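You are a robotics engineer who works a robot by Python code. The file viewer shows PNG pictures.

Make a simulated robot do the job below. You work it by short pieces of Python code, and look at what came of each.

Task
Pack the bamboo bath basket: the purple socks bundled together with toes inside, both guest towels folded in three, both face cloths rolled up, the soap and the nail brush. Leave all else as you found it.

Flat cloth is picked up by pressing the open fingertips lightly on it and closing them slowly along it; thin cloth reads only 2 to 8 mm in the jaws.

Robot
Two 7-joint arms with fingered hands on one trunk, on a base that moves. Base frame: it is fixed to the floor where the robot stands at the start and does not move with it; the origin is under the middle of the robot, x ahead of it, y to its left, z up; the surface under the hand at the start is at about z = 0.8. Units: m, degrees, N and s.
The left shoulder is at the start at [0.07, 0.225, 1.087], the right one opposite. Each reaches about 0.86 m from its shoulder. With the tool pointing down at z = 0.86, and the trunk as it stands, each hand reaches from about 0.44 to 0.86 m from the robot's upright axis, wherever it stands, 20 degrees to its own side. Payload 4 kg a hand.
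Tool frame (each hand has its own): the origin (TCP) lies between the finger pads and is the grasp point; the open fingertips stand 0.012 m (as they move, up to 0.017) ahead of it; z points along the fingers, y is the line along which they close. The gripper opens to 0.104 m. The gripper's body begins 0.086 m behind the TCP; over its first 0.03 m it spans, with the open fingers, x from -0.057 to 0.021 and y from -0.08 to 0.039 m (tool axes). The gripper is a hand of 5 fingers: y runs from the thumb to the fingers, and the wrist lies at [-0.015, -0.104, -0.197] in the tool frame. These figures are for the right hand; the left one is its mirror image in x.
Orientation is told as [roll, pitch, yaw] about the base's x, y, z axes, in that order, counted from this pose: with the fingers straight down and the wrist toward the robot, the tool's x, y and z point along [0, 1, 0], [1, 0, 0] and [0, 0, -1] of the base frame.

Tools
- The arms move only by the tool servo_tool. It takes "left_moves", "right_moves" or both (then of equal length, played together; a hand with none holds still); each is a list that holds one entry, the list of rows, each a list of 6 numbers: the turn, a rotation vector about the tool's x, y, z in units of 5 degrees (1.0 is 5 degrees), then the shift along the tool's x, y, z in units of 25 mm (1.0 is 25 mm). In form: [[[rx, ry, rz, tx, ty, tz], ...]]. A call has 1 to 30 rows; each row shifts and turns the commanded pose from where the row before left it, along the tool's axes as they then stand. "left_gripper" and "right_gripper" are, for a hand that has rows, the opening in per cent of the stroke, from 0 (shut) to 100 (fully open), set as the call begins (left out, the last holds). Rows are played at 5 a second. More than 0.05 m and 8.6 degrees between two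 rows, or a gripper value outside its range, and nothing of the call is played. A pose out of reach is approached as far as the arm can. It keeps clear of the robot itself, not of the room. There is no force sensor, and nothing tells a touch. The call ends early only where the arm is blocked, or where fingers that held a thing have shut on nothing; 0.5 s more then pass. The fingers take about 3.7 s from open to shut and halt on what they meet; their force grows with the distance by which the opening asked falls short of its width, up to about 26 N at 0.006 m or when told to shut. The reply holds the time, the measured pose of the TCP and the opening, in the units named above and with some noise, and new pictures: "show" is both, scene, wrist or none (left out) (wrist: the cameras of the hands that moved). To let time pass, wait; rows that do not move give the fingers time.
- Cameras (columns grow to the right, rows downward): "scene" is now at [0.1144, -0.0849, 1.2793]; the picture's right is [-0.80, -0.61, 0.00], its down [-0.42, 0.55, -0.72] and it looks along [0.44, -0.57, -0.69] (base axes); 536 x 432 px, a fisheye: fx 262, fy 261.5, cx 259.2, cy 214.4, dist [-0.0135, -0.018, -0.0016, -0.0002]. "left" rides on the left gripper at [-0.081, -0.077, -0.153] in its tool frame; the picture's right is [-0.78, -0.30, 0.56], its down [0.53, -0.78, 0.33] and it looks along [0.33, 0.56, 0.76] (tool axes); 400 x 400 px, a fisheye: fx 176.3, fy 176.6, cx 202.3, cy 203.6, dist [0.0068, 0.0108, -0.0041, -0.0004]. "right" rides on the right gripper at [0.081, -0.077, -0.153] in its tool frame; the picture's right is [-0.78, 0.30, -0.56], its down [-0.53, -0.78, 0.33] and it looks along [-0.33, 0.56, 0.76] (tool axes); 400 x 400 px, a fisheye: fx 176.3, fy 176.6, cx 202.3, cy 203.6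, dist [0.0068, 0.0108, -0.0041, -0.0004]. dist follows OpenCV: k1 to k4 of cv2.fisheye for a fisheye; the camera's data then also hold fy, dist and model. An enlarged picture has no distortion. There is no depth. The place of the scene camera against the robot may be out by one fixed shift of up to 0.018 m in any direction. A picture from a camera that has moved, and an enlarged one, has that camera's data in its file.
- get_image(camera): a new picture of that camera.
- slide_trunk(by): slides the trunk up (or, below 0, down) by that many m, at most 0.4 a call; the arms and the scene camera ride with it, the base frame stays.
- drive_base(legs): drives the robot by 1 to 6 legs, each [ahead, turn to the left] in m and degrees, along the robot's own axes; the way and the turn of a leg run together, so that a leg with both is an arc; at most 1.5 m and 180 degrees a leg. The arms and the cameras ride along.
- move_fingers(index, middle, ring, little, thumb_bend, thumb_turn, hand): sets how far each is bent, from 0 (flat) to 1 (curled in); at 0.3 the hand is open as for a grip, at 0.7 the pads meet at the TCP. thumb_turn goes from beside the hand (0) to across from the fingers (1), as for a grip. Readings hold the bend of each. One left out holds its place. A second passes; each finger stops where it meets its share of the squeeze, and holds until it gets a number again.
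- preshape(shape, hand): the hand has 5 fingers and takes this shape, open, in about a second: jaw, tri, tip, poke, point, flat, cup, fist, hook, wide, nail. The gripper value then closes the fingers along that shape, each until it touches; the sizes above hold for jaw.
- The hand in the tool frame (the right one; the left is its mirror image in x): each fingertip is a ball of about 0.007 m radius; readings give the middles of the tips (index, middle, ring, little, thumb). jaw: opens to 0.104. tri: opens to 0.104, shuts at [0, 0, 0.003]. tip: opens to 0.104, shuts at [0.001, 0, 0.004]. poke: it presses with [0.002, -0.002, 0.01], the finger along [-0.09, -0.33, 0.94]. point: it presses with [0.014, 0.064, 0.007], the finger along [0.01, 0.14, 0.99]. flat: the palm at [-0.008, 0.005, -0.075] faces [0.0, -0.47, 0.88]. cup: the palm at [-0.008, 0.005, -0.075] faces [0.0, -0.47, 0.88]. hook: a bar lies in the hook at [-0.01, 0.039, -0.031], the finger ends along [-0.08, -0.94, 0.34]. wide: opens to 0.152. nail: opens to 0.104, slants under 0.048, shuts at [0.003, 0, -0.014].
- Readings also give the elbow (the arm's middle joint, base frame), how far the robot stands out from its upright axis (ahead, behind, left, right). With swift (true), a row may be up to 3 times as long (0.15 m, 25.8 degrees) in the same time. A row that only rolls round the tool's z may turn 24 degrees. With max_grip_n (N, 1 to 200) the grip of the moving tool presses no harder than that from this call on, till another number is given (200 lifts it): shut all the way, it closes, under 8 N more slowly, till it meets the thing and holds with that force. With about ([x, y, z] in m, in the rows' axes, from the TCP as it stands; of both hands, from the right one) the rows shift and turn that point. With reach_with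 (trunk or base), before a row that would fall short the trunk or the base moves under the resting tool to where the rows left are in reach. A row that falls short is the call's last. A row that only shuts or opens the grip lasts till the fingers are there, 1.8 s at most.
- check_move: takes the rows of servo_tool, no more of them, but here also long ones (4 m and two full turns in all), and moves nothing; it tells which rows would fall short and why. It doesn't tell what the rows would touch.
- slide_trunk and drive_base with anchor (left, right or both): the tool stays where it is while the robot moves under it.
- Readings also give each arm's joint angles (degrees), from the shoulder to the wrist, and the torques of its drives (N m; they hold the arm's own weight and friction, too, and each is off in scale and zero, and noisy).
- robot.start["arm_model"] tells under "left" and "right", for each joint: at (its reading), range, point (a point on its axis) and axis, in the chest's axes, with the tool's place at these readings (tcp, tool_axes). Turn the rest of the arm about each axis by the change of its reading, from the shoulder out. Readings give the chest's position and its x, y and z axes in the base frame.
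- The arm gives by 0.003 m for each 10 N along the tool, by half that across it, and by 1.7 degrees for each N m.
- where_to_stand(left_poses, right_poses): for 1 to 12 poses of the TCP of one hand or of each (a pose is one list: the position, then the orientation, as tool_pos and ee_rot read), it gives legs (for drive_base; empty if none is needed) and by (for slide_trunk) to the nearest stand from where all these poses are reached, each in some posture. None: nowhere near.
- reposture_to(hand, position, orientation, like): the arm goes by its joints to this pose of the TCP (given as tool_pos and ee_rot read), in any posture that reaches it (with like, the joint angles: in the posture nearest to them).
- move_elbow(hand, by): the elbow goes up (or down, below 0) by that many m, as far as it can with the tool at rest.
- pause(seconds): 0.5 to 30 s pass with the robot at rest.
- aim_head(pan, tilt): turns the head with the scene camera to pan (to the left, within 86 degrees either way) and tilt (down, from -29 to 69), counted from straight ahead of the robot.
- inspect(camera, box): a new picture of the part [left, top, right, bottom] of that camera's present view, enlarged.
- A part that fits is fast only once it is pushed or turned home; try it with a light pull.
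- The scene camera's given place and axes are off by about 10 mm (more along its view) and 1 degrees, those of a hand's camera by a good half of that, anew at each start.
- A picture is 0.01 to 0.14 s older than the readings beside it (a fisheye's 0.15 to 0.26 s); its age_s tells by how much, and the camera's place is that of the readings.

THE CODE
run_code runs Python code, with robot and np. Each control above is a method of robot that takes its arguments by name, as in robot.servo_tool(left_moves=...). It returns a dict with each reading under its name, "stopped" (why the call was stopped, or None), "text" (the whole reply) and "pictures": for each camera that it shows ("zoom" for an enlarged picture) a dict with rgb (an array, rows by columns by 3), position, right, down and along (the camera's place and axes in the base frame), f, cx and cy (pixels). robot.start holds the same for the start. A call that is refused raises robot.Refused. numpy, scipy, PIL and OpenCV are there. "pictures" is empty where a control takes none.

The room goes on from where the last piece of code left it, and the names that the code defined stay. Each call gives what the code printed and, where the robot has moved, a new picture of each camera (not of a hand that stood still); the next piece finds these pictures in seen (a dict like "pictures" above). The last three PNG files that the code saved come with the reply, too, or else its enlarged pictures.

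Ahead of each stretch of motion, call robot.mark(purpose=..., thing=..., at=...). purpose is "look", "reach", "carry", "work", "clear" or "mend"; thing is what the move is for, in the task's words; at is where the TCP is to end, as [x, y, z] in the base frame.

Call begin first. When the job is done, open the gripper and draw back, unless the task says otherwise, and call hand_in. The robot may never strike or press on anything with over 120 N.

Request:
begin()

```text
The code runs in /workdir/runs/start0.
clock: 0.0
left_tool_pos: [0.5524, -0.0726, 1.1226]
left_ee_rot: [0.0, -0.1, 0.1]
left_grip_width: 0.1037
left_shape: jaw
left_bend: [0.3, 0.3, 0.3, 0.3, 0.3, 0.97]
left_fingertips: [[-0.0052, 0.0583, 0.0025], [0.011, 0.0593, 0.0045], [0.0283, 0.0601, -0.0004], [0.0427, 0.0577, -0.0187], [0.0005, -0.059, 0.0025]]
left_joint angles: [116.0, 4.3, -82.1, 77.1, -102.4, 94.3, -108.4]
left_joint torques: [18.43, 1.34, 5.84, -2.63, -0.54, -0.18, -0.18]
left_elbow: [0.366, 0.23, 1.234]
right_tool_pos: [0.3466, -0.503, 0.9767]
right_ee_rot: [0.0, 0.0, 0.0]
right_grip_width: 0.1037
right_shape: jaw
right_bend: [0.3, 0.3, 0.3, 0.3, 0.3, 0.97]
right_fingertips: [[0.0062, 0.058, 0.0027], [-0.0108, 0.0591, 0.0039], [-0.0276, 0.0588, 0.0002], [-0.043, 0.057, -0.019], [0.0004, -0.0593, 0.002]]
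right_joint angles: [28.0, 139.5, -49.4, 120.9, -41.2, 27.0, 159.3]
right_joint torques: [1.49, 7.81, 3.28, -3.58, 0.18, -0.49, 0.03]
right_elbow: [-0.032, -0.451, 1.305]
trunk travel left (down, up): [-0.582, 0.358]
robot x, y, heading: [0.0011, -0.0004, 0.1]
stands out: [0.63, 0.27, 0.31, 0.57]
chest position: [0.0001, -0.0003, 1.0865]
chest axes: [[1.0, 0.0, -0.0001], [0.0, 1.0, 0.0002], [0.0001, -0.0002, 1.0]]
head pan, tilt: [-52.8, 43.8]
at 0 s; pictures: scene, right, left
```

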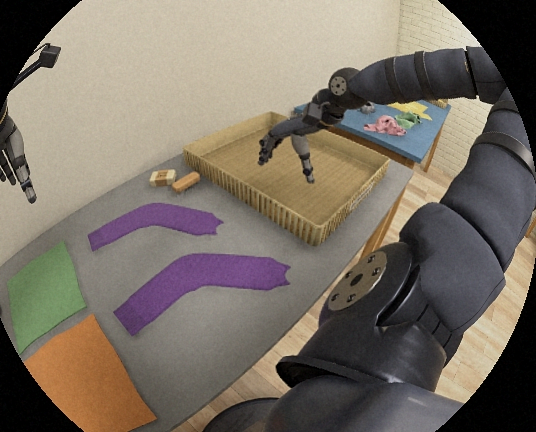

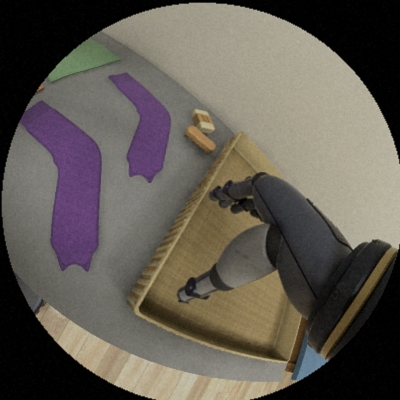

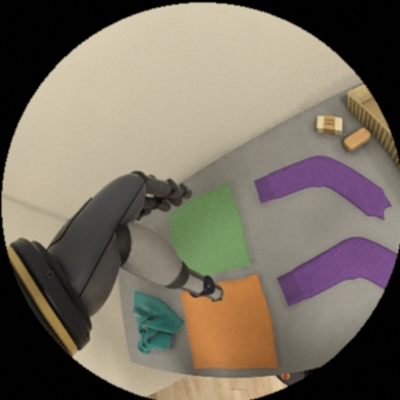

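```python
import numpy as np, cv2, json
from PIL import Image
print(robot.start.keys())
print(robot.start['text'])
print(robot.start['arm_model'])
for k,p in robot.start['pictures'].items():
    print(k,{a:(b if a!='rgb' else b.shape) for a,b in p.items()})
    Image.fromarray(p['rgb']).resize((p['rgb'].shape[1]*2,p['rgb'].shape[0]*2),Image.LANCZOS).save(f'start_{k}.png')
```

```text
dict_keys(['stopped', 'text', 'clock', 'left_tool_pos', 'left_ee_rot', 'left_grip_width', 'left_shape', 'left_bend', 'left_fingertips', 'left_joint angles', 'left_joint torques', 'left_elbow', 'right_tool_pos', 'right_ee_rot', 'right_grip_width', 'right_shape', 'right_bend', 'right_fingertips', 'right_joint angles', 'right_joint torques', 'right_elbow', 'trunk travel left (down, up)', 'robot x, y, heading', 'stands out', 'chest position', 'chest axes', 'head pan, tilt', 'pictures', 'arm_model'])
clock: 0.0
left_tool_pos: [0.5524, -0.0726, 1.1226]
left_ee_rot: [0.0, -0.1, 0.1]
left_grip_width: 0.1037
left_shape: jaw
left_bend: [0.3, 0.3, 0.3, 0.3, 0.3, 0.97]
left_fingertips: [[-0.0052, 0.0583, 0.0025], [0.011, 0.0593, 0.0045], [0.0283, 0.0601, -0.0004], [0.0427, 0.0577, -0.0187], [0.0005, -0.059, 0.0025]]
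left_joint angles: [116.0, 4.3, -82.1, 77.1, -102.4, 94.3, -108.4]
left_joint torques: [18.43, 1.34, 5.84, -2.63, -0.54, -0.18, -0.18]
left_elbow: [0.366, 0.23, 1.234]
right_tool_pos: [0.3466, -0.503, 0.9767]
right_ee_rot: [0.0, 0.0, 0.0]
right_grip_width: 0.1037
right_shape: jaw
right_bend: [0.3, 0.3, 0.3, 0.3, 0.3, 0.97]
right_fingertips: [[0.0062, 0.058, 0.0027], [-0.0108, 0.0591, 0.0039], [-0.0276, 0.0588, 0.0002], [-0.043, 0.057, -0.019], [0.0004, -0.0593, 0.002]]
right_joint angles: [28.0, 139.5, -49.4, 120.9, -41.2, 27.0, 159.3]
right_joint torques: [1.49, 7.81, 3.28, -3.58, 0.18, -0.49, 0.03]
right_elbow: [-0.032, -0.451, 1.305]
trunk travel left (down, up): [-0.582, 0.358]
robot x, y, heading: [0.0011, -0.0004, 0.1]
stands out: [0.63, 0.27, 0.31, 0.57]
chest position: [0.0001, -0.0003, 1.0865]
chest axes: [[1.0, 0.0, -0.0001], [0.0, 1.0, 0.0002], [0.0001, -0.0002, 1.0]]
head pan, tilt: [-52.8, 43.8]
{'left': {'at': [116.04, 4.3, -82.06, 77.06, -102.41, 94.35, -108.38], 'range': [[-66.0, 170.0], [-23.0, 147.0], [-147.0, 147.0], [2.0, 144.0], [-164.0, 164.0], [-115.0, 115.0], [-172.0, 172.0]], 'point': [[0.0699, 0.1552, 0.0], [0.0699, 0.2252, 0.0], [0.1586, 0.2327, 0.0434], [0.3656, 0.2303, 0.1476], [0.4036, 0.1423, 0.1804], [0.4471, -0.057, 0.2333], [0.4803, -0.057, 0.1894]], 'axis': [[0.0, -1.0, 0.0002], [-0.4391, 0.0002, 0.8984], [-0.8959, -0.0751, -0.4378], [0.4442, -0.1379, -0.8853], [-0.2066, 0.9457, -0.251], [0.756, 0.3171, 0.5727], [-0.6037, -0.0004, 0.7972]], 'slides': [False, False, False, False, False, False, False], 'tcp': [0.5521, -0.072, 0.0363], 'tool_axes': [[-0.0018, 1.0, -0.0008], [1.0, 0.0018, 0.0024], [0.0024, -0.0008, -1.0]]}, 'right': {'at': [27.99, 139.45, -49.36, 120.94, -41.24, 26.96, 159.26], 'range': [[-66.0, 170.0], [-23.0, 147.0], [-147.0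, 147.0], [2.0, 144.0], [-164.0, 164.0], [-115.0, 115.0], [-172.0, 172.0]], 'point': [[0.0699, -0.1548, 0.0001], [0.0699, -0.2248, 0.0001], [0.0345, -0.2891, 0.0666], [-0.0317, -0.4508, 0.219], [0.0573, -0.4838, 0.1839], [0.2418, -0.5176, 0.0877], [0.2749, -0.5176, 0.0438]], 'axis': [[0.0, -1.0, 0.0002], [-0.8829, -0.0001, -0.4695], [-0.3567, -0.65, 0.671], [0.4712, 0.4951, 0.73], [0.8753, -0.1604, -0.4562], [0.2826, 0.9352, 0.2135], [0.6022, 0.0002, -0.7983]], 'slides': [False, False, False, False, False, False, False], 'tcp': [0.3463, -0.5025, -0.1094], 'tool_axes': [[-0.0001, 1.0, 0.0002], [1.0, 0.0001, 0.0005], [0.0005, 0.0002, -1.0]]}}
scene {'position': array([ 0.1144, -0.0849,  1.2793]), 'right': array([-0.7961, -0.6052,  0.    ]), 'down': array([-0.4191,  0.5514, -0.7213]), 'along': array([ 0.4366, -0.5743, -0.6926]), 'f': 262.0, 'cx': 259.2, 'cy': 214.4, 'fy': 261.5, 'dist': array([-0.0135, -0.018 , -0.0016, -0.0002]), 'model': 'fisheye', 'age_s': 0.218, 'rgb': (432, 536, 3)}
right {'position': array([ 0.2703, -0.4213,  1.1284]), 'right': array([ 0.2959, -0.7764,  0.5565]), 'down': array([-0.7769, -0.5345, -0.3326]), 'along': array([ 0.5557, -0.3339, -0.7614]), 'f': 176.3, 'cx': 202.3, 'cy': 203.6, 'fy': 176.6, 'dist': array([ 0.0068,  0.0108, -0.0041, -0.0004]), 'model': 'fisheye', 'age_s': 0.237, 'rgb': (400, 400, 3)}
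left {'position': array([ 0.4759, -0.1546,  1.2757]), 'right': array([-0.2938, -0.7769, -0.5569]), 'down': array([-0.7769,  0.5335, -0.3343]), 'along': array([ 0.5569,  0.3344, -0.7602]), 'f': 176.3, 'cx': 202.3, 'cy': 203.6, 'fy': 176.6, 'dist': array([ 0.0068,  0.0108, -0.0041, -0.0004]), 'model': 'fisheye', 'age_s': 0.226, 'rgb': (400, 400, 3)}
at 0 s; pictures: start_scene.png, start_right.png, start_left.png
```

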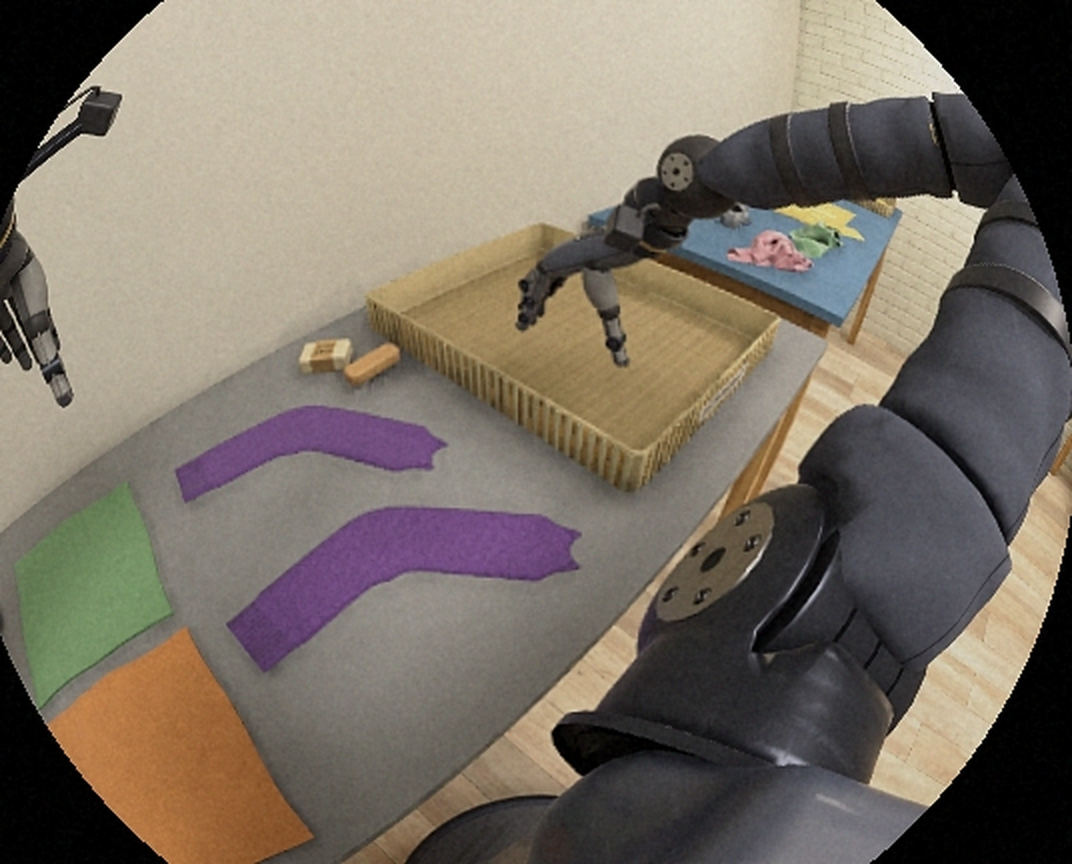

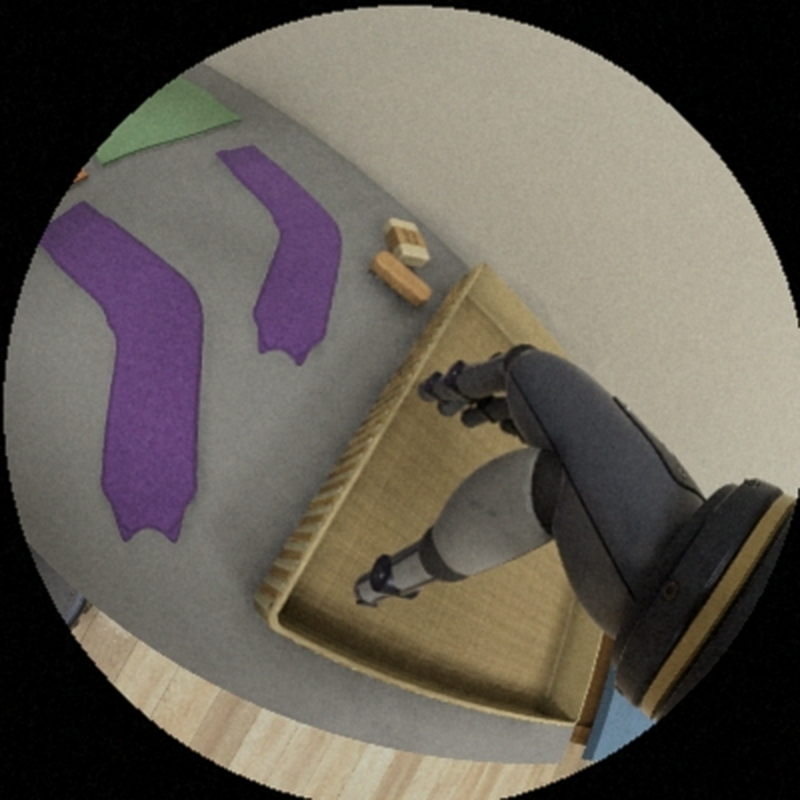

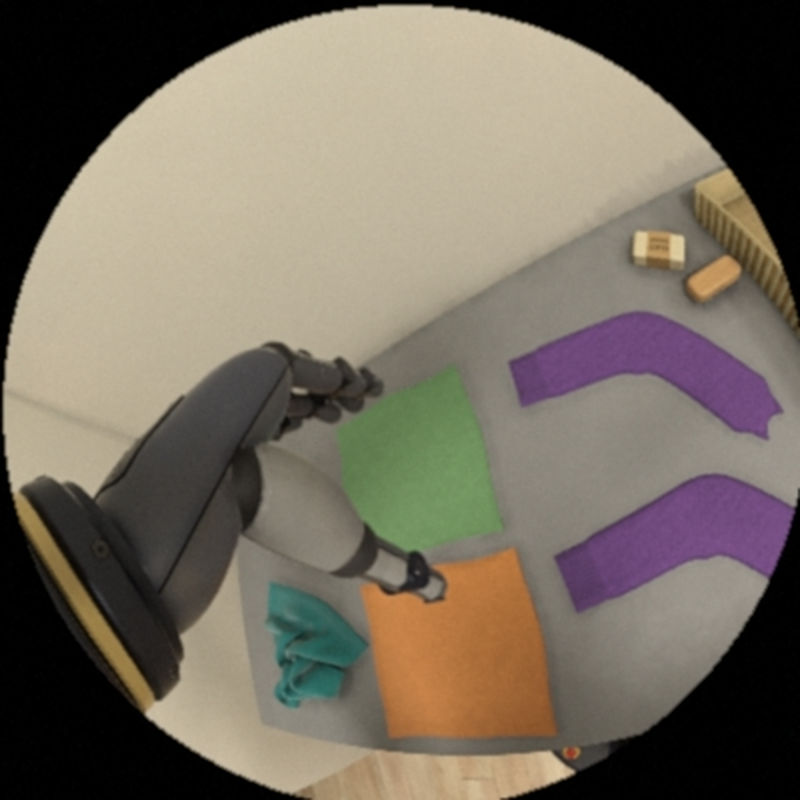

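```python
def save(p,name,s=2):
    im=Image.fromarray(p['rgb'])
    if s!=1: im=im.resize((int(im.width*s),int(im.height*s)),Image.LANCZOS)
    im.save(name+'.png')
P={}
P['s0']=robot.start['pictures']['scene'];P['r0']=robot.start['pictures']['right'];P['l0']=robot.start['pictures']['left']
z=robot.inspect(camera='scene',box=[280,70,470,190])
P['z_blue']=z['pictures']['zoom']; print({a:(b if a!='rgb' else b.shape) for a,b in P['z_blue'].items()})
save(P['z_blue'],'z_blue',1)
robot.mark(purpose='look',thing='towels and face cloths',at=[0.5524,-0.0726,1.1226])
r=robot.aim_head(pan=15,tilt=48)
P['s1']=r['pictures']['scene']; save(P['s1'],'s1')
print(r['text'])
```

```text
{'position': array([ 0.1144, -0.0849,  1.2793]), 'right': array([-0.7961, -0.6052,  0.    ]), 'down': array([-0.4191,  0.5514, -0.7213]), 'along': array([ 0.4366, -0.5743, -0.6926]), 'f': 434.0, 'cx': -34.8, 'cy': 484.0, 'age_s': 0.218, 'rgb': (536, 536, 3)}
clock: 1.8
left_tool_pos: [0.5524, -0.0725, 1.1226]
left_ee_rot: [0.0, -0.1, 0.1]
left_grip_width: 0.1037
left_shape: jaw
left_bend: [0.3, 0.3, 0.3, 0.3, 0.3, 0.97]
left_fingertips: [[-0.0052, 0.0583, 0.0025], [0.011, 0.0593, 0.0045], [0.0283, 0.0601, -0.0004], [0.0427, 0.0577, -0.0187], [0.0005, -0.059, 0.0025]]
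left_joint angles: [116.0, 4.3, -82.1, 77.1, -102.4, 94.3, -108.4]
left_joint torques: [18.51, 1.33, 5.78, -2.65, -0.57, -0.17, -0.16]
left_elbow: [0.366, 0.23, 1.234]
right_tool_pos: [0.3466, -0.503, 0.9767]
right_ee_rot: [0.0, 0.0, 0.0]
right_grip_width: 0.1037
right_shape: jaw
right_bend: [0.3, 0.3, 0.3, 0.3, 0.3, 0.97]
right_fingertips: [[0.0062, 0.058, 0.0027], [-0.0108, 0.0591, 0.0039], [-0.0276, 0.0588, 0.0002], [-0.043, 0.057, -0.019], [0.0004, -0.0593, 0.002]]
right_joint angles: [28.0, 139.5, -49.4, 120.9, -41.2, 27.0, 159.3]
right_joint torques: [1.36, 7.71, 3.27, -3.68, 0.21, -0.47, 0.04]
right_elbow: [-0.032, -0.451, 1.305]
trunk travel left (down, up): [-0.582, 0.358]
robot x, y, heading: [0.0011, -0.0004, 0.1]
stands out: [0.63, 0.27, 0.31, 0.57]
chest position: [0.0001, -0.0003, 1.0865]
chest axes: [[1.0, 0.0, -0.0001], [0.0, 1.0, 0.0002], [0.0001, -0.0002, 1.0]]
head pan, tilt: [15.0, 48.0]
at 2 s; pictures: scene, z_blue.png, s1.png
```

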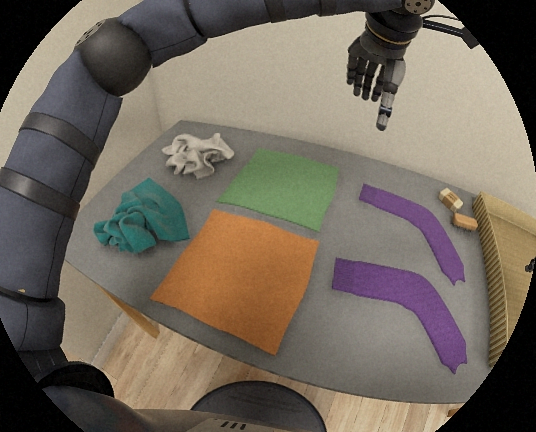

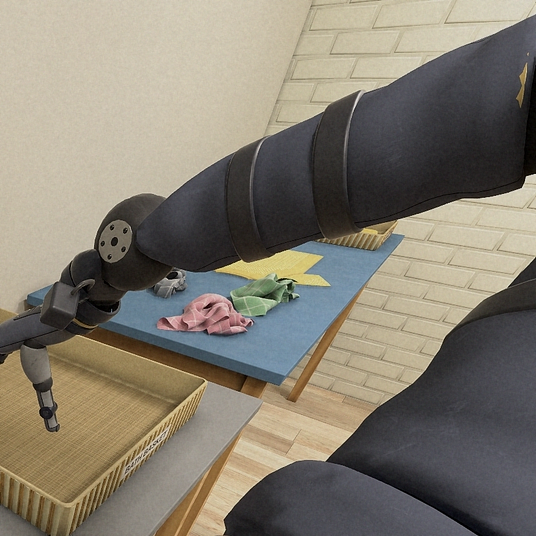

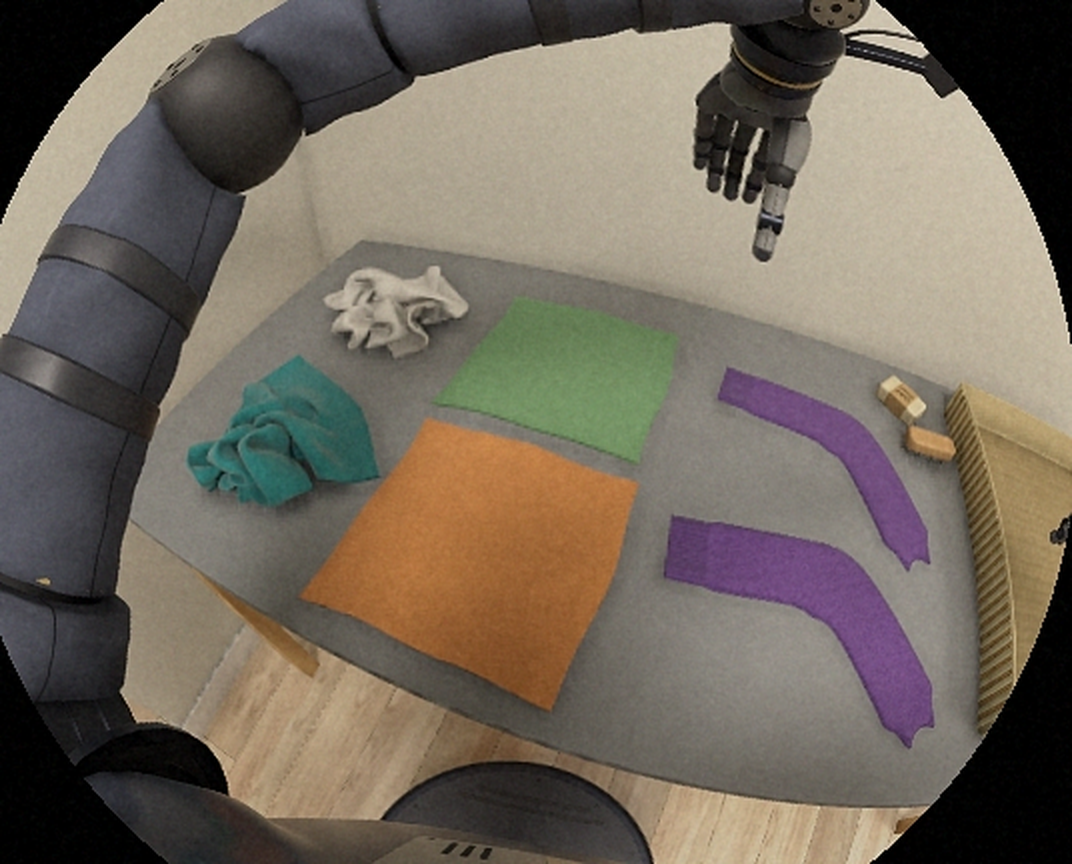

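```python
def ray(p,u,v):
    u=np.asarray(u,float);v=np.asarray(v,float)
    x=(u-p['cx'])/p['f']; y=(v-p['cy'])/p.get('fy',p['f'])
    if p.get('model')=='fisheye':
        rd=np.hypot(x,y); th=rd.copy(); k=p['dist']
        for _ in range(12):
            t2=th*th
            f=th*(1+k[0]*t2+k[1]*t2**2+k[2]*t2**3+k[3]*t2**4)-rd
            df=1+3*k[0]*t2+5*k[1]*t2**2+7*k[2]*t2**3+9*k[3]*t2**4
            th=th-f/df
        s=np.sin(th)/np.maximum(rd,1e-9)
        d=np.stack([x*s,y*s,np.cos(th)],-1)
    else:
        d=np.stack([x,y,np.ones_like(x)],-1); d/=np.linalg.norm(d,axis=-1,keepdims=True)
    R=np.stack([p['right'],p['down'],p['along']],0)
    return d@R
def proj(p,X):
    X=np.asarray(X,float)
    R=np.stack([p['right'],p['down'],p['along']],0)
    c=(X-p['position'])@R.T
    if p.get('model')=='fisheye':
        r=np.hypot(c[...,0],c[...,1]); th=np.arctan2(r,c[...,2]); k=p['dist'];t2=th*th
        rd=th*(1+k[0]*t2+k[1]*t2**2+k[2]*t2**3+k[3]*t2**4)
        rd=np.where(th>1.35,9,rd)
        s=rd/np.maximum(r,1e-9)
        return np.stack([p['cx']+p['f']*c[...,0]*s,p['cy']+p.get('fy',p['f'])*c[...,1]*s],-1)
    return np.stack([p['cx']+p['f']*c[...,0]/c[...,2],p['cy']+p.get('fy',p['f'])*c[...,1]/c[...,2]],-1)
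ZT=0.80
def onz(p,u,v,z=None):
    z=ZT if z is None else z
    d=ray(p,u,v); t=(z-p['position'][2])/d[...,2]
    return p['position']+d*t[...,None]
def tri(obs):
    A=np.zeros((3,3));b=np.zeros(3)
    for p,u,v in obs:
        d=ray(p,u,v);M=np.eye(3)-np.outer(d,d);A+=M;b+=M@p['position']
    X=np.linalg.solve(A,b)
    return X,[np.round(proj(p,X)-[u,v],1) for p,u,v in obs]
def ortho(p,x0,x1,y0,y1,res=0.0015,z=None,grid=0.05,name=None,marks=None):
    z=ZT if z is None else z
    xs=np.arange(x1,x0,-res);ys=np.arange(y1,y0,-res)
    X,Y=np.meshgrid(xs,ys,indexing='ij')
    uv=proj(p,np.stack([X,Y,np.full_like(X,z)],-1)).astype(np.float32)
    im=cv2.remap(np.ascontiguousarray(p['rgb']),uv[...,0],uv[...,1],cv2.INTER_CUBIC)
    raw=im.copy()
    if grid:
        ov=im.copy()
        for gx in np.arange(np.ceil(x0/grid)*grid,x1,grid):
            r=int(round((x1-gx)/res));cv2.line(ov,(0,r),(im.shape[1],r),(255,255,255),1)
        for gy in np.arange(np.ceil(y0/grid)*grid,y1,grid):
            c=int(round((y1-gy)/res));cv2.line(ov,(c,0),(c,im.shape[0]),(255,255,255),1)
        im=cv2.addWeighted(ov,0.3,im,0.7,0)
        for gx in np.arange(np.ceil(x0/grid)*grid,x1,grid):
            r=int(round((x1-gx)/res));cv2.putText(im,f'{gx:.2f}',(2,r-2),cv2.FONT_HERSHEY_SIMPLEX,0.38,(255,255,0),1)
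        for gy in np.arange(np.ceil(y0/grid)*grid,y1,grid):
            c=int(round((y1-gy)/res));cv2.putText(im,f'{gy:.2f}',(c-14,12),cv2.FONT_HERSHEY_SIMPLEX,0.33,(255,255,0),1)
    if marks is not None:
        for m in marks:
            cv2.drawMarker(im,(int(round((y1-m[1])/res)),int(round((x1-m[0])/res))),(255,0,0),cv2.MARKER_CROSS,10,1)
    if name: Image.fromarray(im).save(name+'.png')
    return raw
ortho(P['s1'],0.1,0.95,-0.75,0.85,res=0.00125,name='o1')
z=robot.inspect(camera='scene',box=[85,110,245,270]);P['z_heaps']=z['pictures']['zoom'];save(P['z_heaps'],'z_heaps',2)
z=robot.inspect(camera='scene',box=[320,170,520,380]);P['z_socks']=z['pictures']['zoom'];save(P['z_socks'],'z_socks',2)
# triangulate table height
for nm,obs in {'orange far right':[(P['s0'],187/2,628/2),(P['l0'],515/2,548/2),(P['s1'],637/2,482/2)],
 'orange near right':[(P['s0'],314/2,838/2),(P['l0'],556/2,735/2),(P['s1'],553/2,710/2)],
 'green far right':[(P['s0'],128/2,485/2),(P['l0'],457/2,368/2),(P['s1'],677/2,335/2),(P['r0'],241/2,120/2)],
 'sock toe':[(P['s0'],446/2,444/2),(P['l0'],782/2,411/2),(P['s1'],929/2,562/2),(P['r0'],301/2,365/2)],
 'basket top far-left':[(P['s0'],367/2,294/2),(P['l0'],696/2,183/2),(P['s1'],963/2,383/2),(P['r0'],483/2,264/2)],
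 'basket top near-left':[(P['s0'],640/2,455/2),(P['r0'],271/2,628/2)],
 'basket top near-right':[(P['s0'],779/2,320/2),(P['r0'],576/2,724/2)],
 }.items():
    print(nm,*tri(obs))
```

```text
orange far right [ 0.52859317 -0.01283296  0.78272415] [array([ 3.1, -2.1]), array([-1.9,  1.1]), array([-1.4, -0.6])]
orange near right [0.24675398 0.02585112 0.79492705] [array([ 4.2, -3.3]), array([-1.8,  1.4]), array([-2.9, -1.6])]
green far right [ 0.85040093 -0.04899492  0.77316159] [array([ 1.7, -3.8]), array([-1.7,  1. ]), array([-0.8, -1.3]), array([-2.,  2.])]
sock toe [ 0.48570872 -0.43065828  0.78517953] [array([ 4.2, -3.8]), array([-3.2,  1.6]), array([-0.6, -0.6]), array([-1.4, -0.3])]
basket top far-left [ 0.82023206 -0.58248017  0.848789  ] [array([ 3.2, -4.6]), array([-2.3,  4. ]), array([-0. , -1.3]), array([-1.3,  0.3])]
basket top near-left [ 0.24096996 -0.49918968  0.84924995] [array([ 4.2, -0.7]), array([-1.7, -6.2])]
basket top near-right [ 0.1849299  -0.88329958  0.89032701] [array([ 1.1, -3.7]), array([-5. , -0.5])]
at 2 s; pictures: o1.png, z_heaps.png, z_socks.png
```

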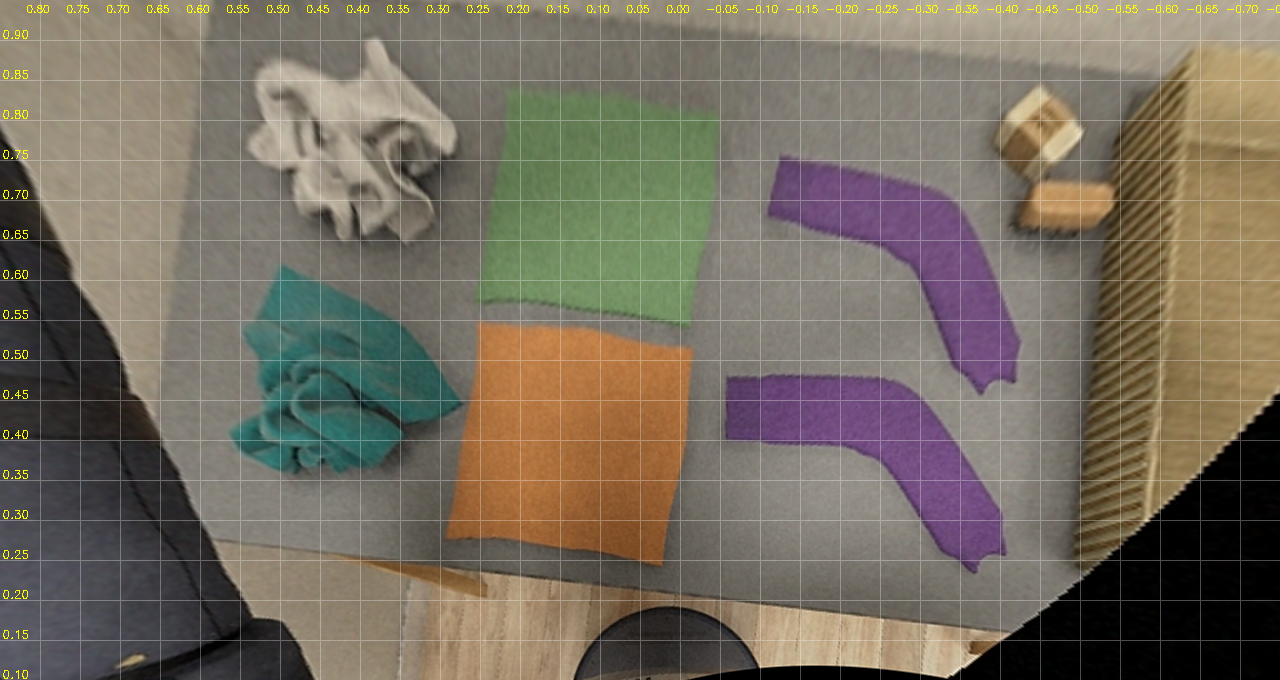

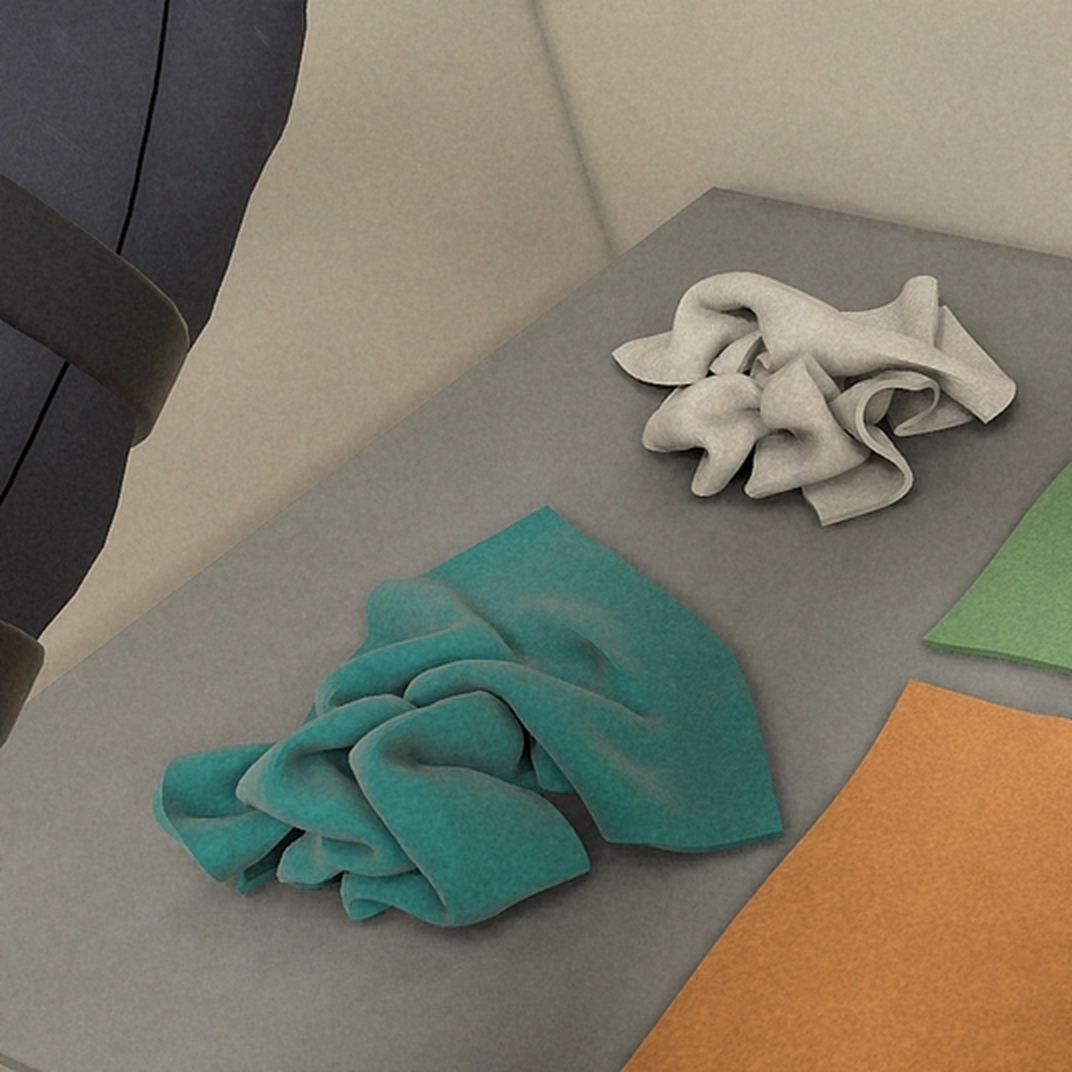

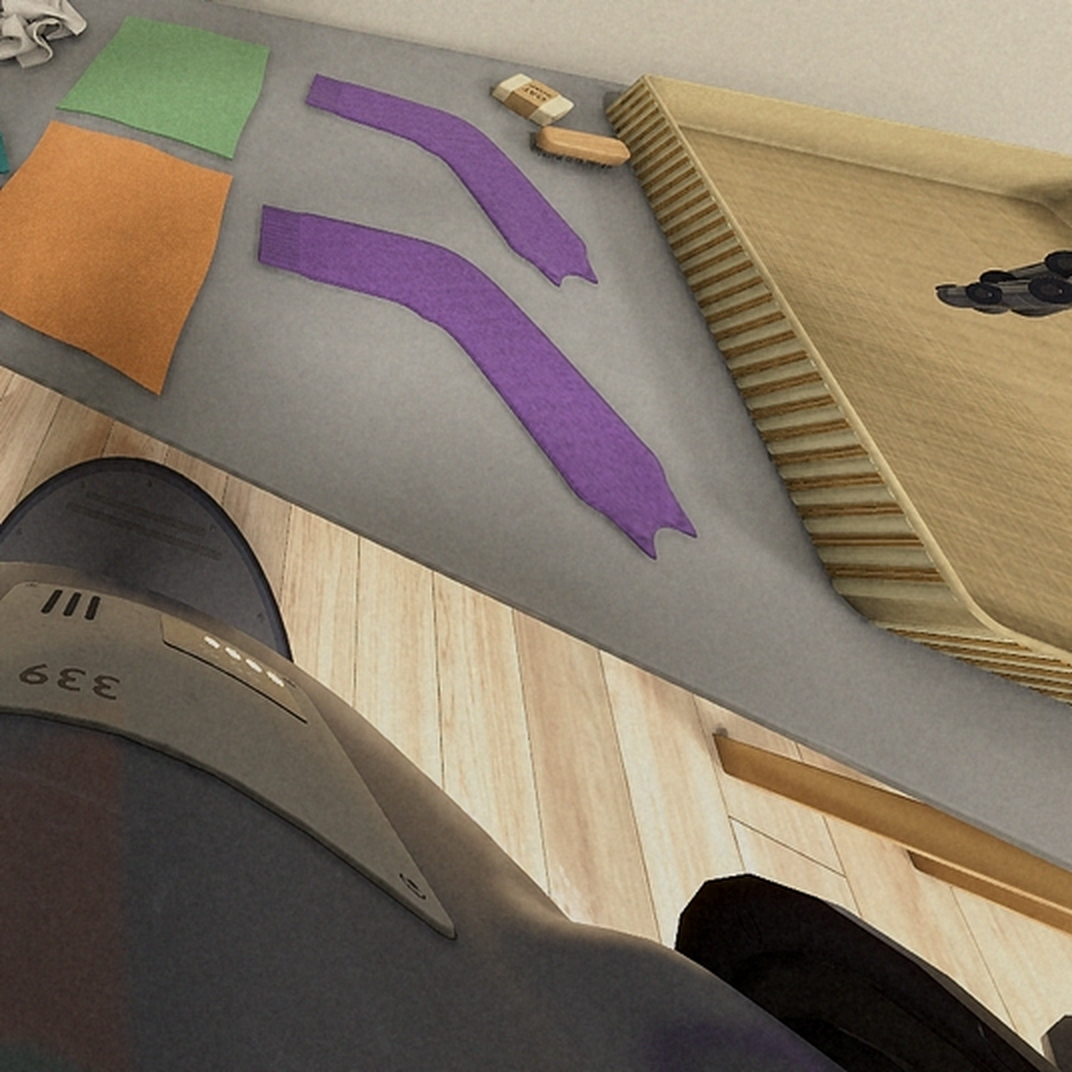

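```python
def zoom_at(cam,p,X,rad,name=None,s=2):
    # enlarged picture about world point X, covering radius rad
    X=np.asarray(X,float)
    pts=X+rad*np.array([[1,0,0],[-1,0,0],[0,1,0],[0,-1,0],[.7,.7,0],[-.7,.7,0],[.7,-.7,0],[-.7,-.7,0]])
    uv=proj(p,pts);H,W=p['rgb'].shape[:2]
    lo=np.maximum(uv.min(0),0);hi=np.minimum(uv.max(0),[W,H])
    z=robot.inspect(camera=cam,box=[int(lo[0]),int(lo[1]),int(hi[0]),int(hi[1])])['pictures']['zoom']
    z['cam']=cam
    if name: save(z,name,s)
    return z
a=zoom_at('scene',P['s1'],[0.44,-0.08,0.79],0.07,'a')
b=zoom_at('right',P['r0'],[0.26,-0.385,0.79],0.07,'b')
c=zoom_at('left',P['l0'],[0.72,-0.45,0.80],0.13,'c')
for q in (a,b,c): print({k:(v if k!='rgb' else v.shape) for k,v in q.items()})
```

```text
{'position': array([0.1477, 0.0258, 1.2718]), 'right': array([ 2.587e-01, -9.660e-01, -2.000e-04]), 'down': array([-0.7179, -0.1921, -0.6691]), 'along': array([ 0.6463,  0.1733, -0.7431]), 'f': 1897.4, 'cx': -382.6, 'cy': -234.0, 'age_s': 0.215, 'rgb': (536, 536, 3), 'cam': 'scene'}
{'position': array([ 0.2703, -0.4213,  1.1284]), 'right': array([ 0.2959, -0.7764,  0.5565]), 'down': array([-0.7769, -0.5345, -0.3326]), 'along': array([ 0.5557, -0.334 , -0.7614]), 'f': 426.6, 'cx': 646.6, 'cy': -19.1, 'age_s': 0.234, 'rgb': (400, 400, 3), 'cam': 'right'}
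{'position': array([ 0.4759, -0.1546,  1.2757]), 'right': array([-0.2938, -0.7768, -0.557 ]), 'down': array([-0.7769,  0.5335, -0.3343]), 'along': array([ 0.5569,  0.3345, -0.7602]), 'f': 341.9, 'cx': -220.8, 'cy': 387.4, 'age_s': 0.223, 'rgb': (400, 400, 3), 'cam': 'left'}
at 2 s; pictures: a.png, b.png, c.png
```

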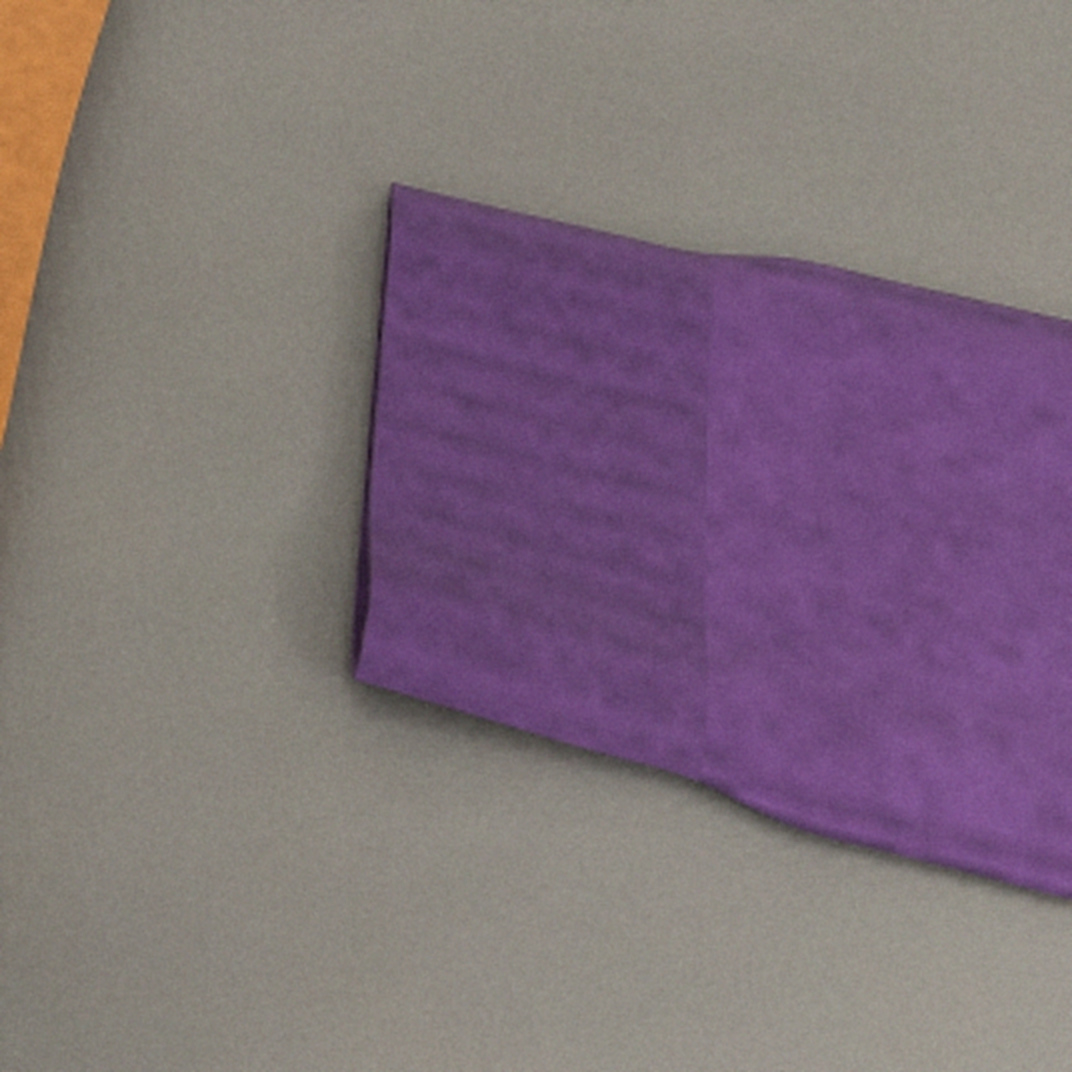

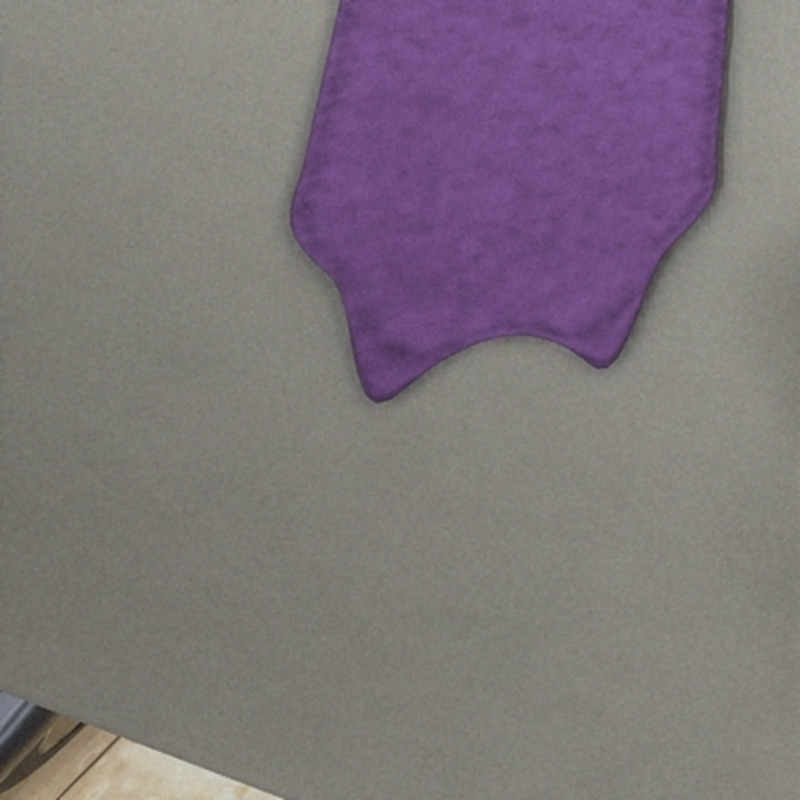

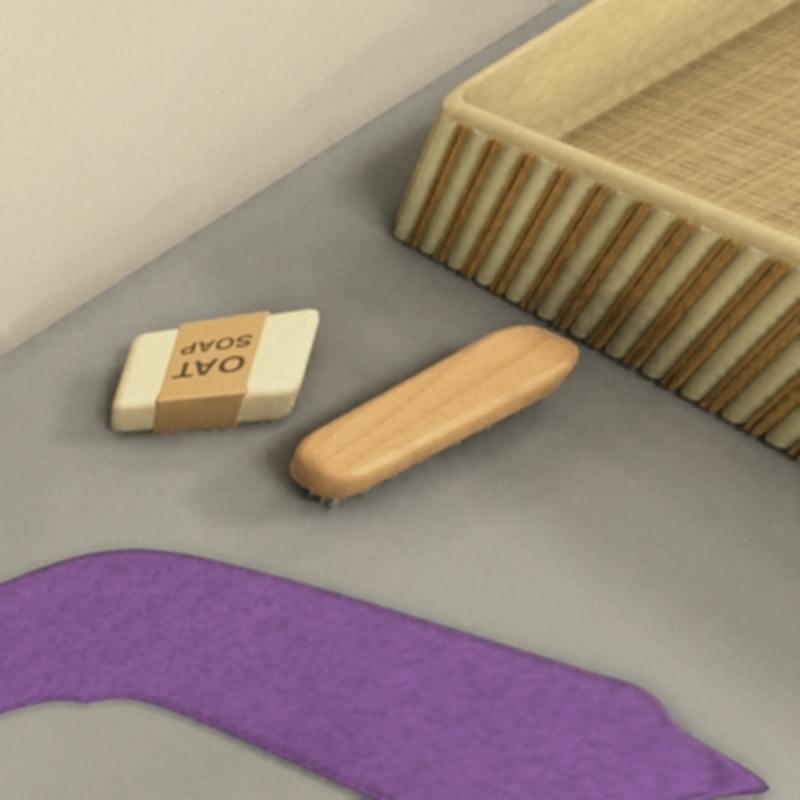

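```python
from scipy.spatial.transform import Rotation as Rot
from scipy.optimize import least_squares
from scipy.spatial import cKDTree
from skimage import measure as _m
```

```text
Traceback (most recent call last):
  File "code5", line 4, in <module>
    from skimage import measure as _m
ModuleNotFoundError: No module named 'skimage'
at 2 s; pictures: none, as the robot has not moved
```

```python
def chroma(rgb):
    lab=cv2.cvtColor(cv2.GaussianBlur(rgb,(0,0),0.8),cv2.COLOR_RGB2LAB).astype(np.float32)
    return lab[...,0],lab[...,1]-128,lab[...,2]-128
def cmask(rgb,col):
    L,a,b=chroma(rgb)
    if col=='purple': m=(a-b)/1.414>18
    if col=='orange': m=(a>11)&(b>24)
    if col=='green': m=(a<-11)&(b>12)
    if col=='teal': m=(a<-9)&(b<8)
    return m.astype(np.uint8)
Z={}
views={'scene':P['s1'],'left':P['l0'],'right':P['r0']}
spots={'Acuff':[0.44,-0.10,0.785],'Aheel':[0.43,-0.26,0.785],'Atoe':[0.27,-0.38,0.785],'Bcuff':[0.72,-0.15,0.785],'Bheel':[0.68,-0.31,0.785],'Btoe':[0.50,-0.40,0.785],'On':[0.27,0.04,0.785],'OG':[0.54,0.0,0.785],'Gf':[0.82,-0.04,0.785],'Onl':[0.29,0.28,0.785]}
rows=[]
for cam,p in views.items():
    row=[]
    for nm,X in spots.items():
        uv=proj(p,X);H,W=p['rgb'].shape[:2]
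        ok=np.hypot(uv[0]-p['cx'],uv[1]-p['cy'])<(255 if cam=='scene' else 185) and 10<uv[1]<H-10
        if ok:
            z=zoom_at(cam,p,X,0.075);Z[cam,nm]=z
            im=z['rgb'].copy()
            for col in ('purple','orange','green'):
                cs,_=cv2.findContours(cmask(z['rgb'],col),cv2.RETR_EXTERNAL,cv2.CHAIN_APPROX_NONE)
                cv2.drawContours(im,[c for c in cs if len(c)>150],-1,(255,255,0),1)
            row.append(cv2.resize(im,(180,180),interpolation=cv2.INTER_AREA))
        else: row.append(np.zeros((180,180,3),np.uint8))
    rows.append(np.hstack(row))
Image.fromarray(np.vstack(rows)).save('a.png')
zl=robot.inspect(camera='scene',box=[335,40,425,135])['pictures']['zoom'];zl['cam']='scene'
s=robot.start
def tool_R(rot):
    R0=np.array([[0,1,0],[1,0,0],[0,0,-1.]]).T
    return Rot.from_euler('xyz',rot,degrees=True).as_matrix()@R0
def tips(r,h):
    return np.array(r[h+'_tool_pos'])+np.array(r[h+'_fingertips'])@tool_R(r[h+'_ee_rot']).T
im=cv2.resize(zl['rgb'],None,fx=2,fy=2,interpolation=cv2.INTER_CUBIC)
for t in tips(s,'left'):
    uv=proj(zl,t);rr=0.007*zl['f']/((t-zl['position'])@zl['along'])
    cv2.circle(im,(int(uv[0]*2),int(uv[1]*2)),int(rr*2),(255,0,0),1);print(uv*2,rr*2)
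Image.fromarray(im).save('b.png')
zb=P['z_blue'];im=cv2.resize(zb['rgb'],None,fx=4,fy=4,interpolation=cv2.INTER_CUBIC)
for t in tips(s,'right'):
    uv=proj(zb,t);rr=0.007*zb['f']/((t-zb['position'])@zb['along'])
    cv2.circle(im,(int(uv[0]*4),int(uv[1]*4)),int(rr*4),(255,0,0),1);print(uv*4,rr*4)
Image.fromarray(im[1200:1900,0:600]).save('c.png')
```

```text
[420.3759353  738.00237599] 27.949404503132975
[348.8224676  738.64214845] 27.604459686658277
[283.96941484 710.11612769] 27.614975826080826
[249.06243197 627.53617132] 28.52264769689594
[450.0662621  951.18973693] 34.490302685544656
[ -84.06165296 1547.74803219] 21.144714499112734
[ -57.20894174 1528.50716545] 20.744963025842004
[ -27.69336389 1498.70922875] 20.501559726339266
[   5.07548275 1431.02404982] 20.6844028385496
[ 240.58182093 1662.00028442] 23.087772617206305
at 2 s; pictures: a.png, b.png, c.png
```

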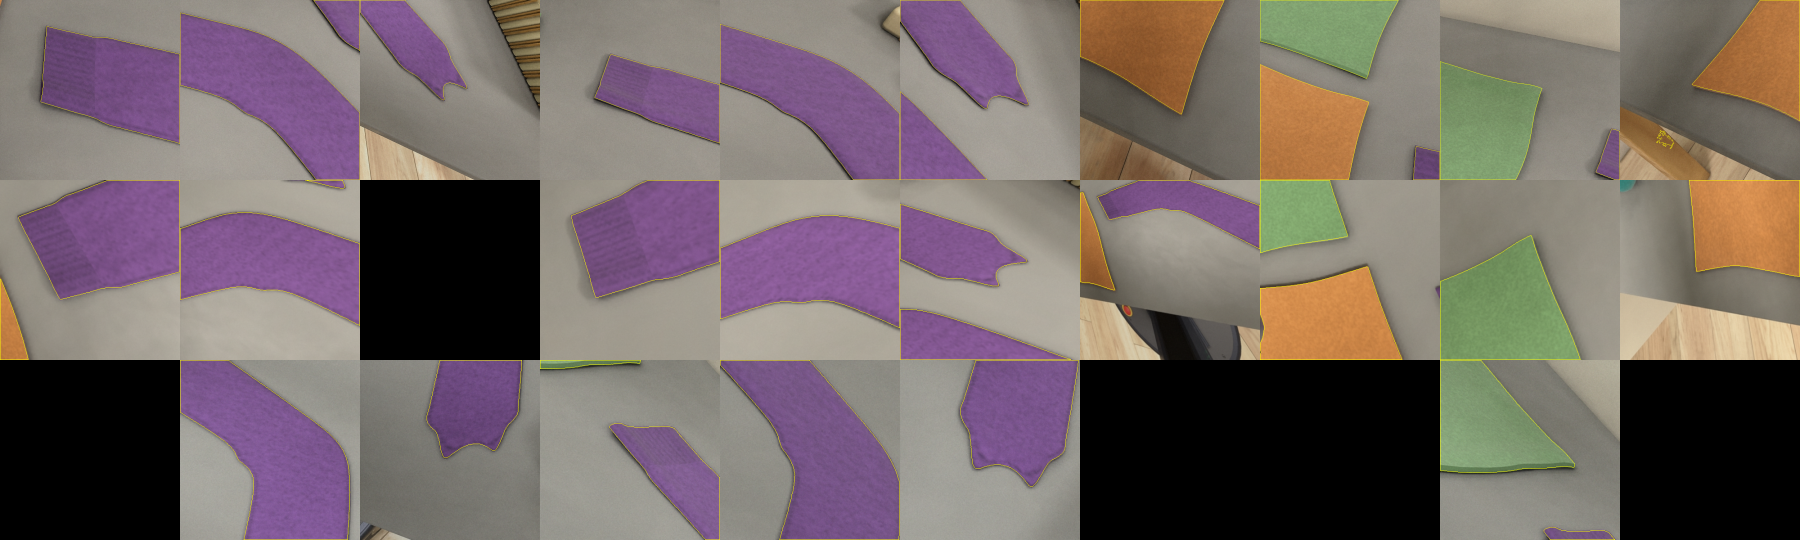

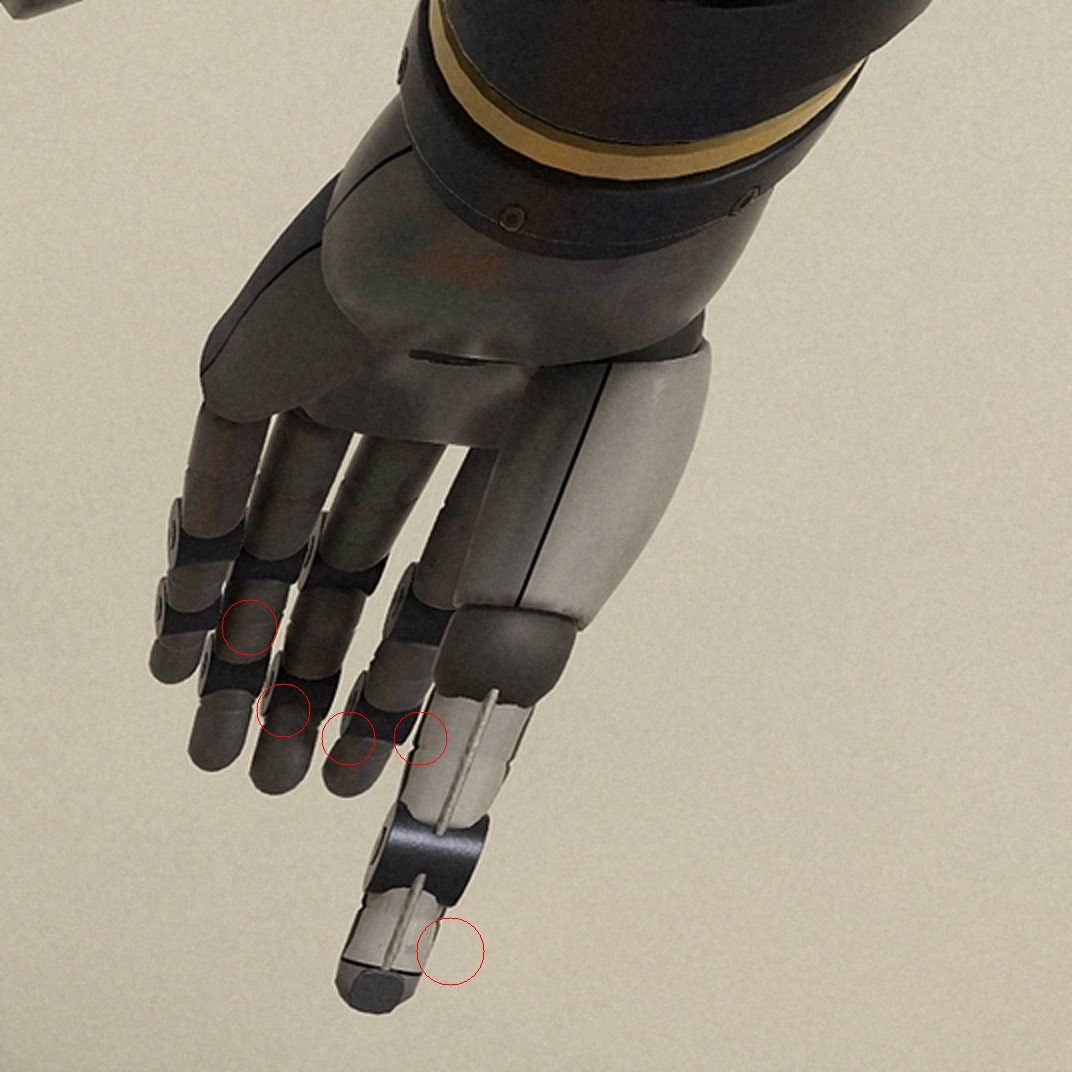

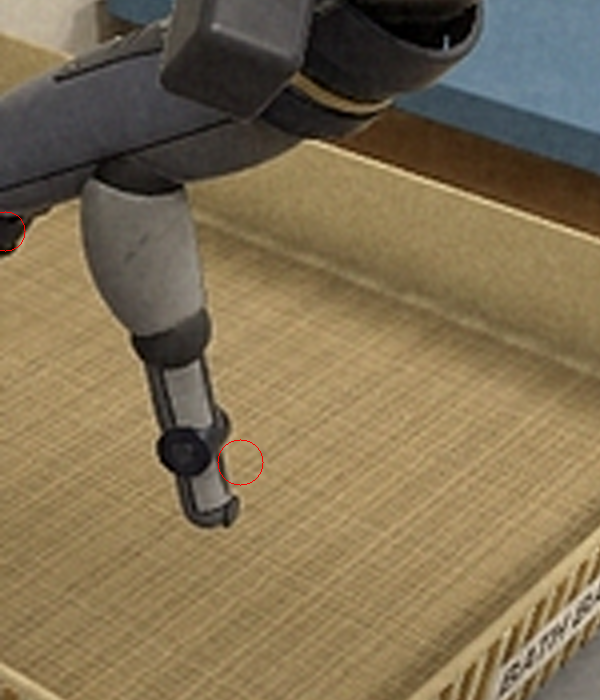

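```python
def tipzoom(cam,r,h,p,rad=0.075,s=2):
    T=tips(r,h);z=zoom_at(cam,p,T[[0,1,4]].mean(0)*0.5+T[[0,4]].mean(0)*0.5,rad)
    im=cv2.resize(z['rgb'],None,fx=s,fy=s,interpolation=cv2.INTER_CUBIC)
    im=(255*(im/255.)**0.7).astype(np.uint8)
    for t in T:
        uv=(proj(z,t)+0.5)*s-0.5;rr=0.007*z['f']/((t-z['position'])@z['along'])
        cv2.circle(im,(int(round(uv[0])),int(round(uv[1]))),int(rr*s),(255,0,0),1);print(np.round(uv))
    return z,im
zL,iL=tipzoom('left',s,'left',P['l0'],0.065,3);zR,iR=tipzoom('right',s,'right',P['r0'],0.065,3)
Image.fromarray(iL).save('a.png');Image.fromarray(iR).save('b.png')
```

```text
[440. 185.]
[350. 256.]
[224. 312.]
[ 38. 342.]
[ 748. 1234.]
[770. 186.]
[869. 258.]
[985. 321.]
[1182.  349.]
[ 467. 1233.]
at 2 s; pictures: a.png, b.png
```

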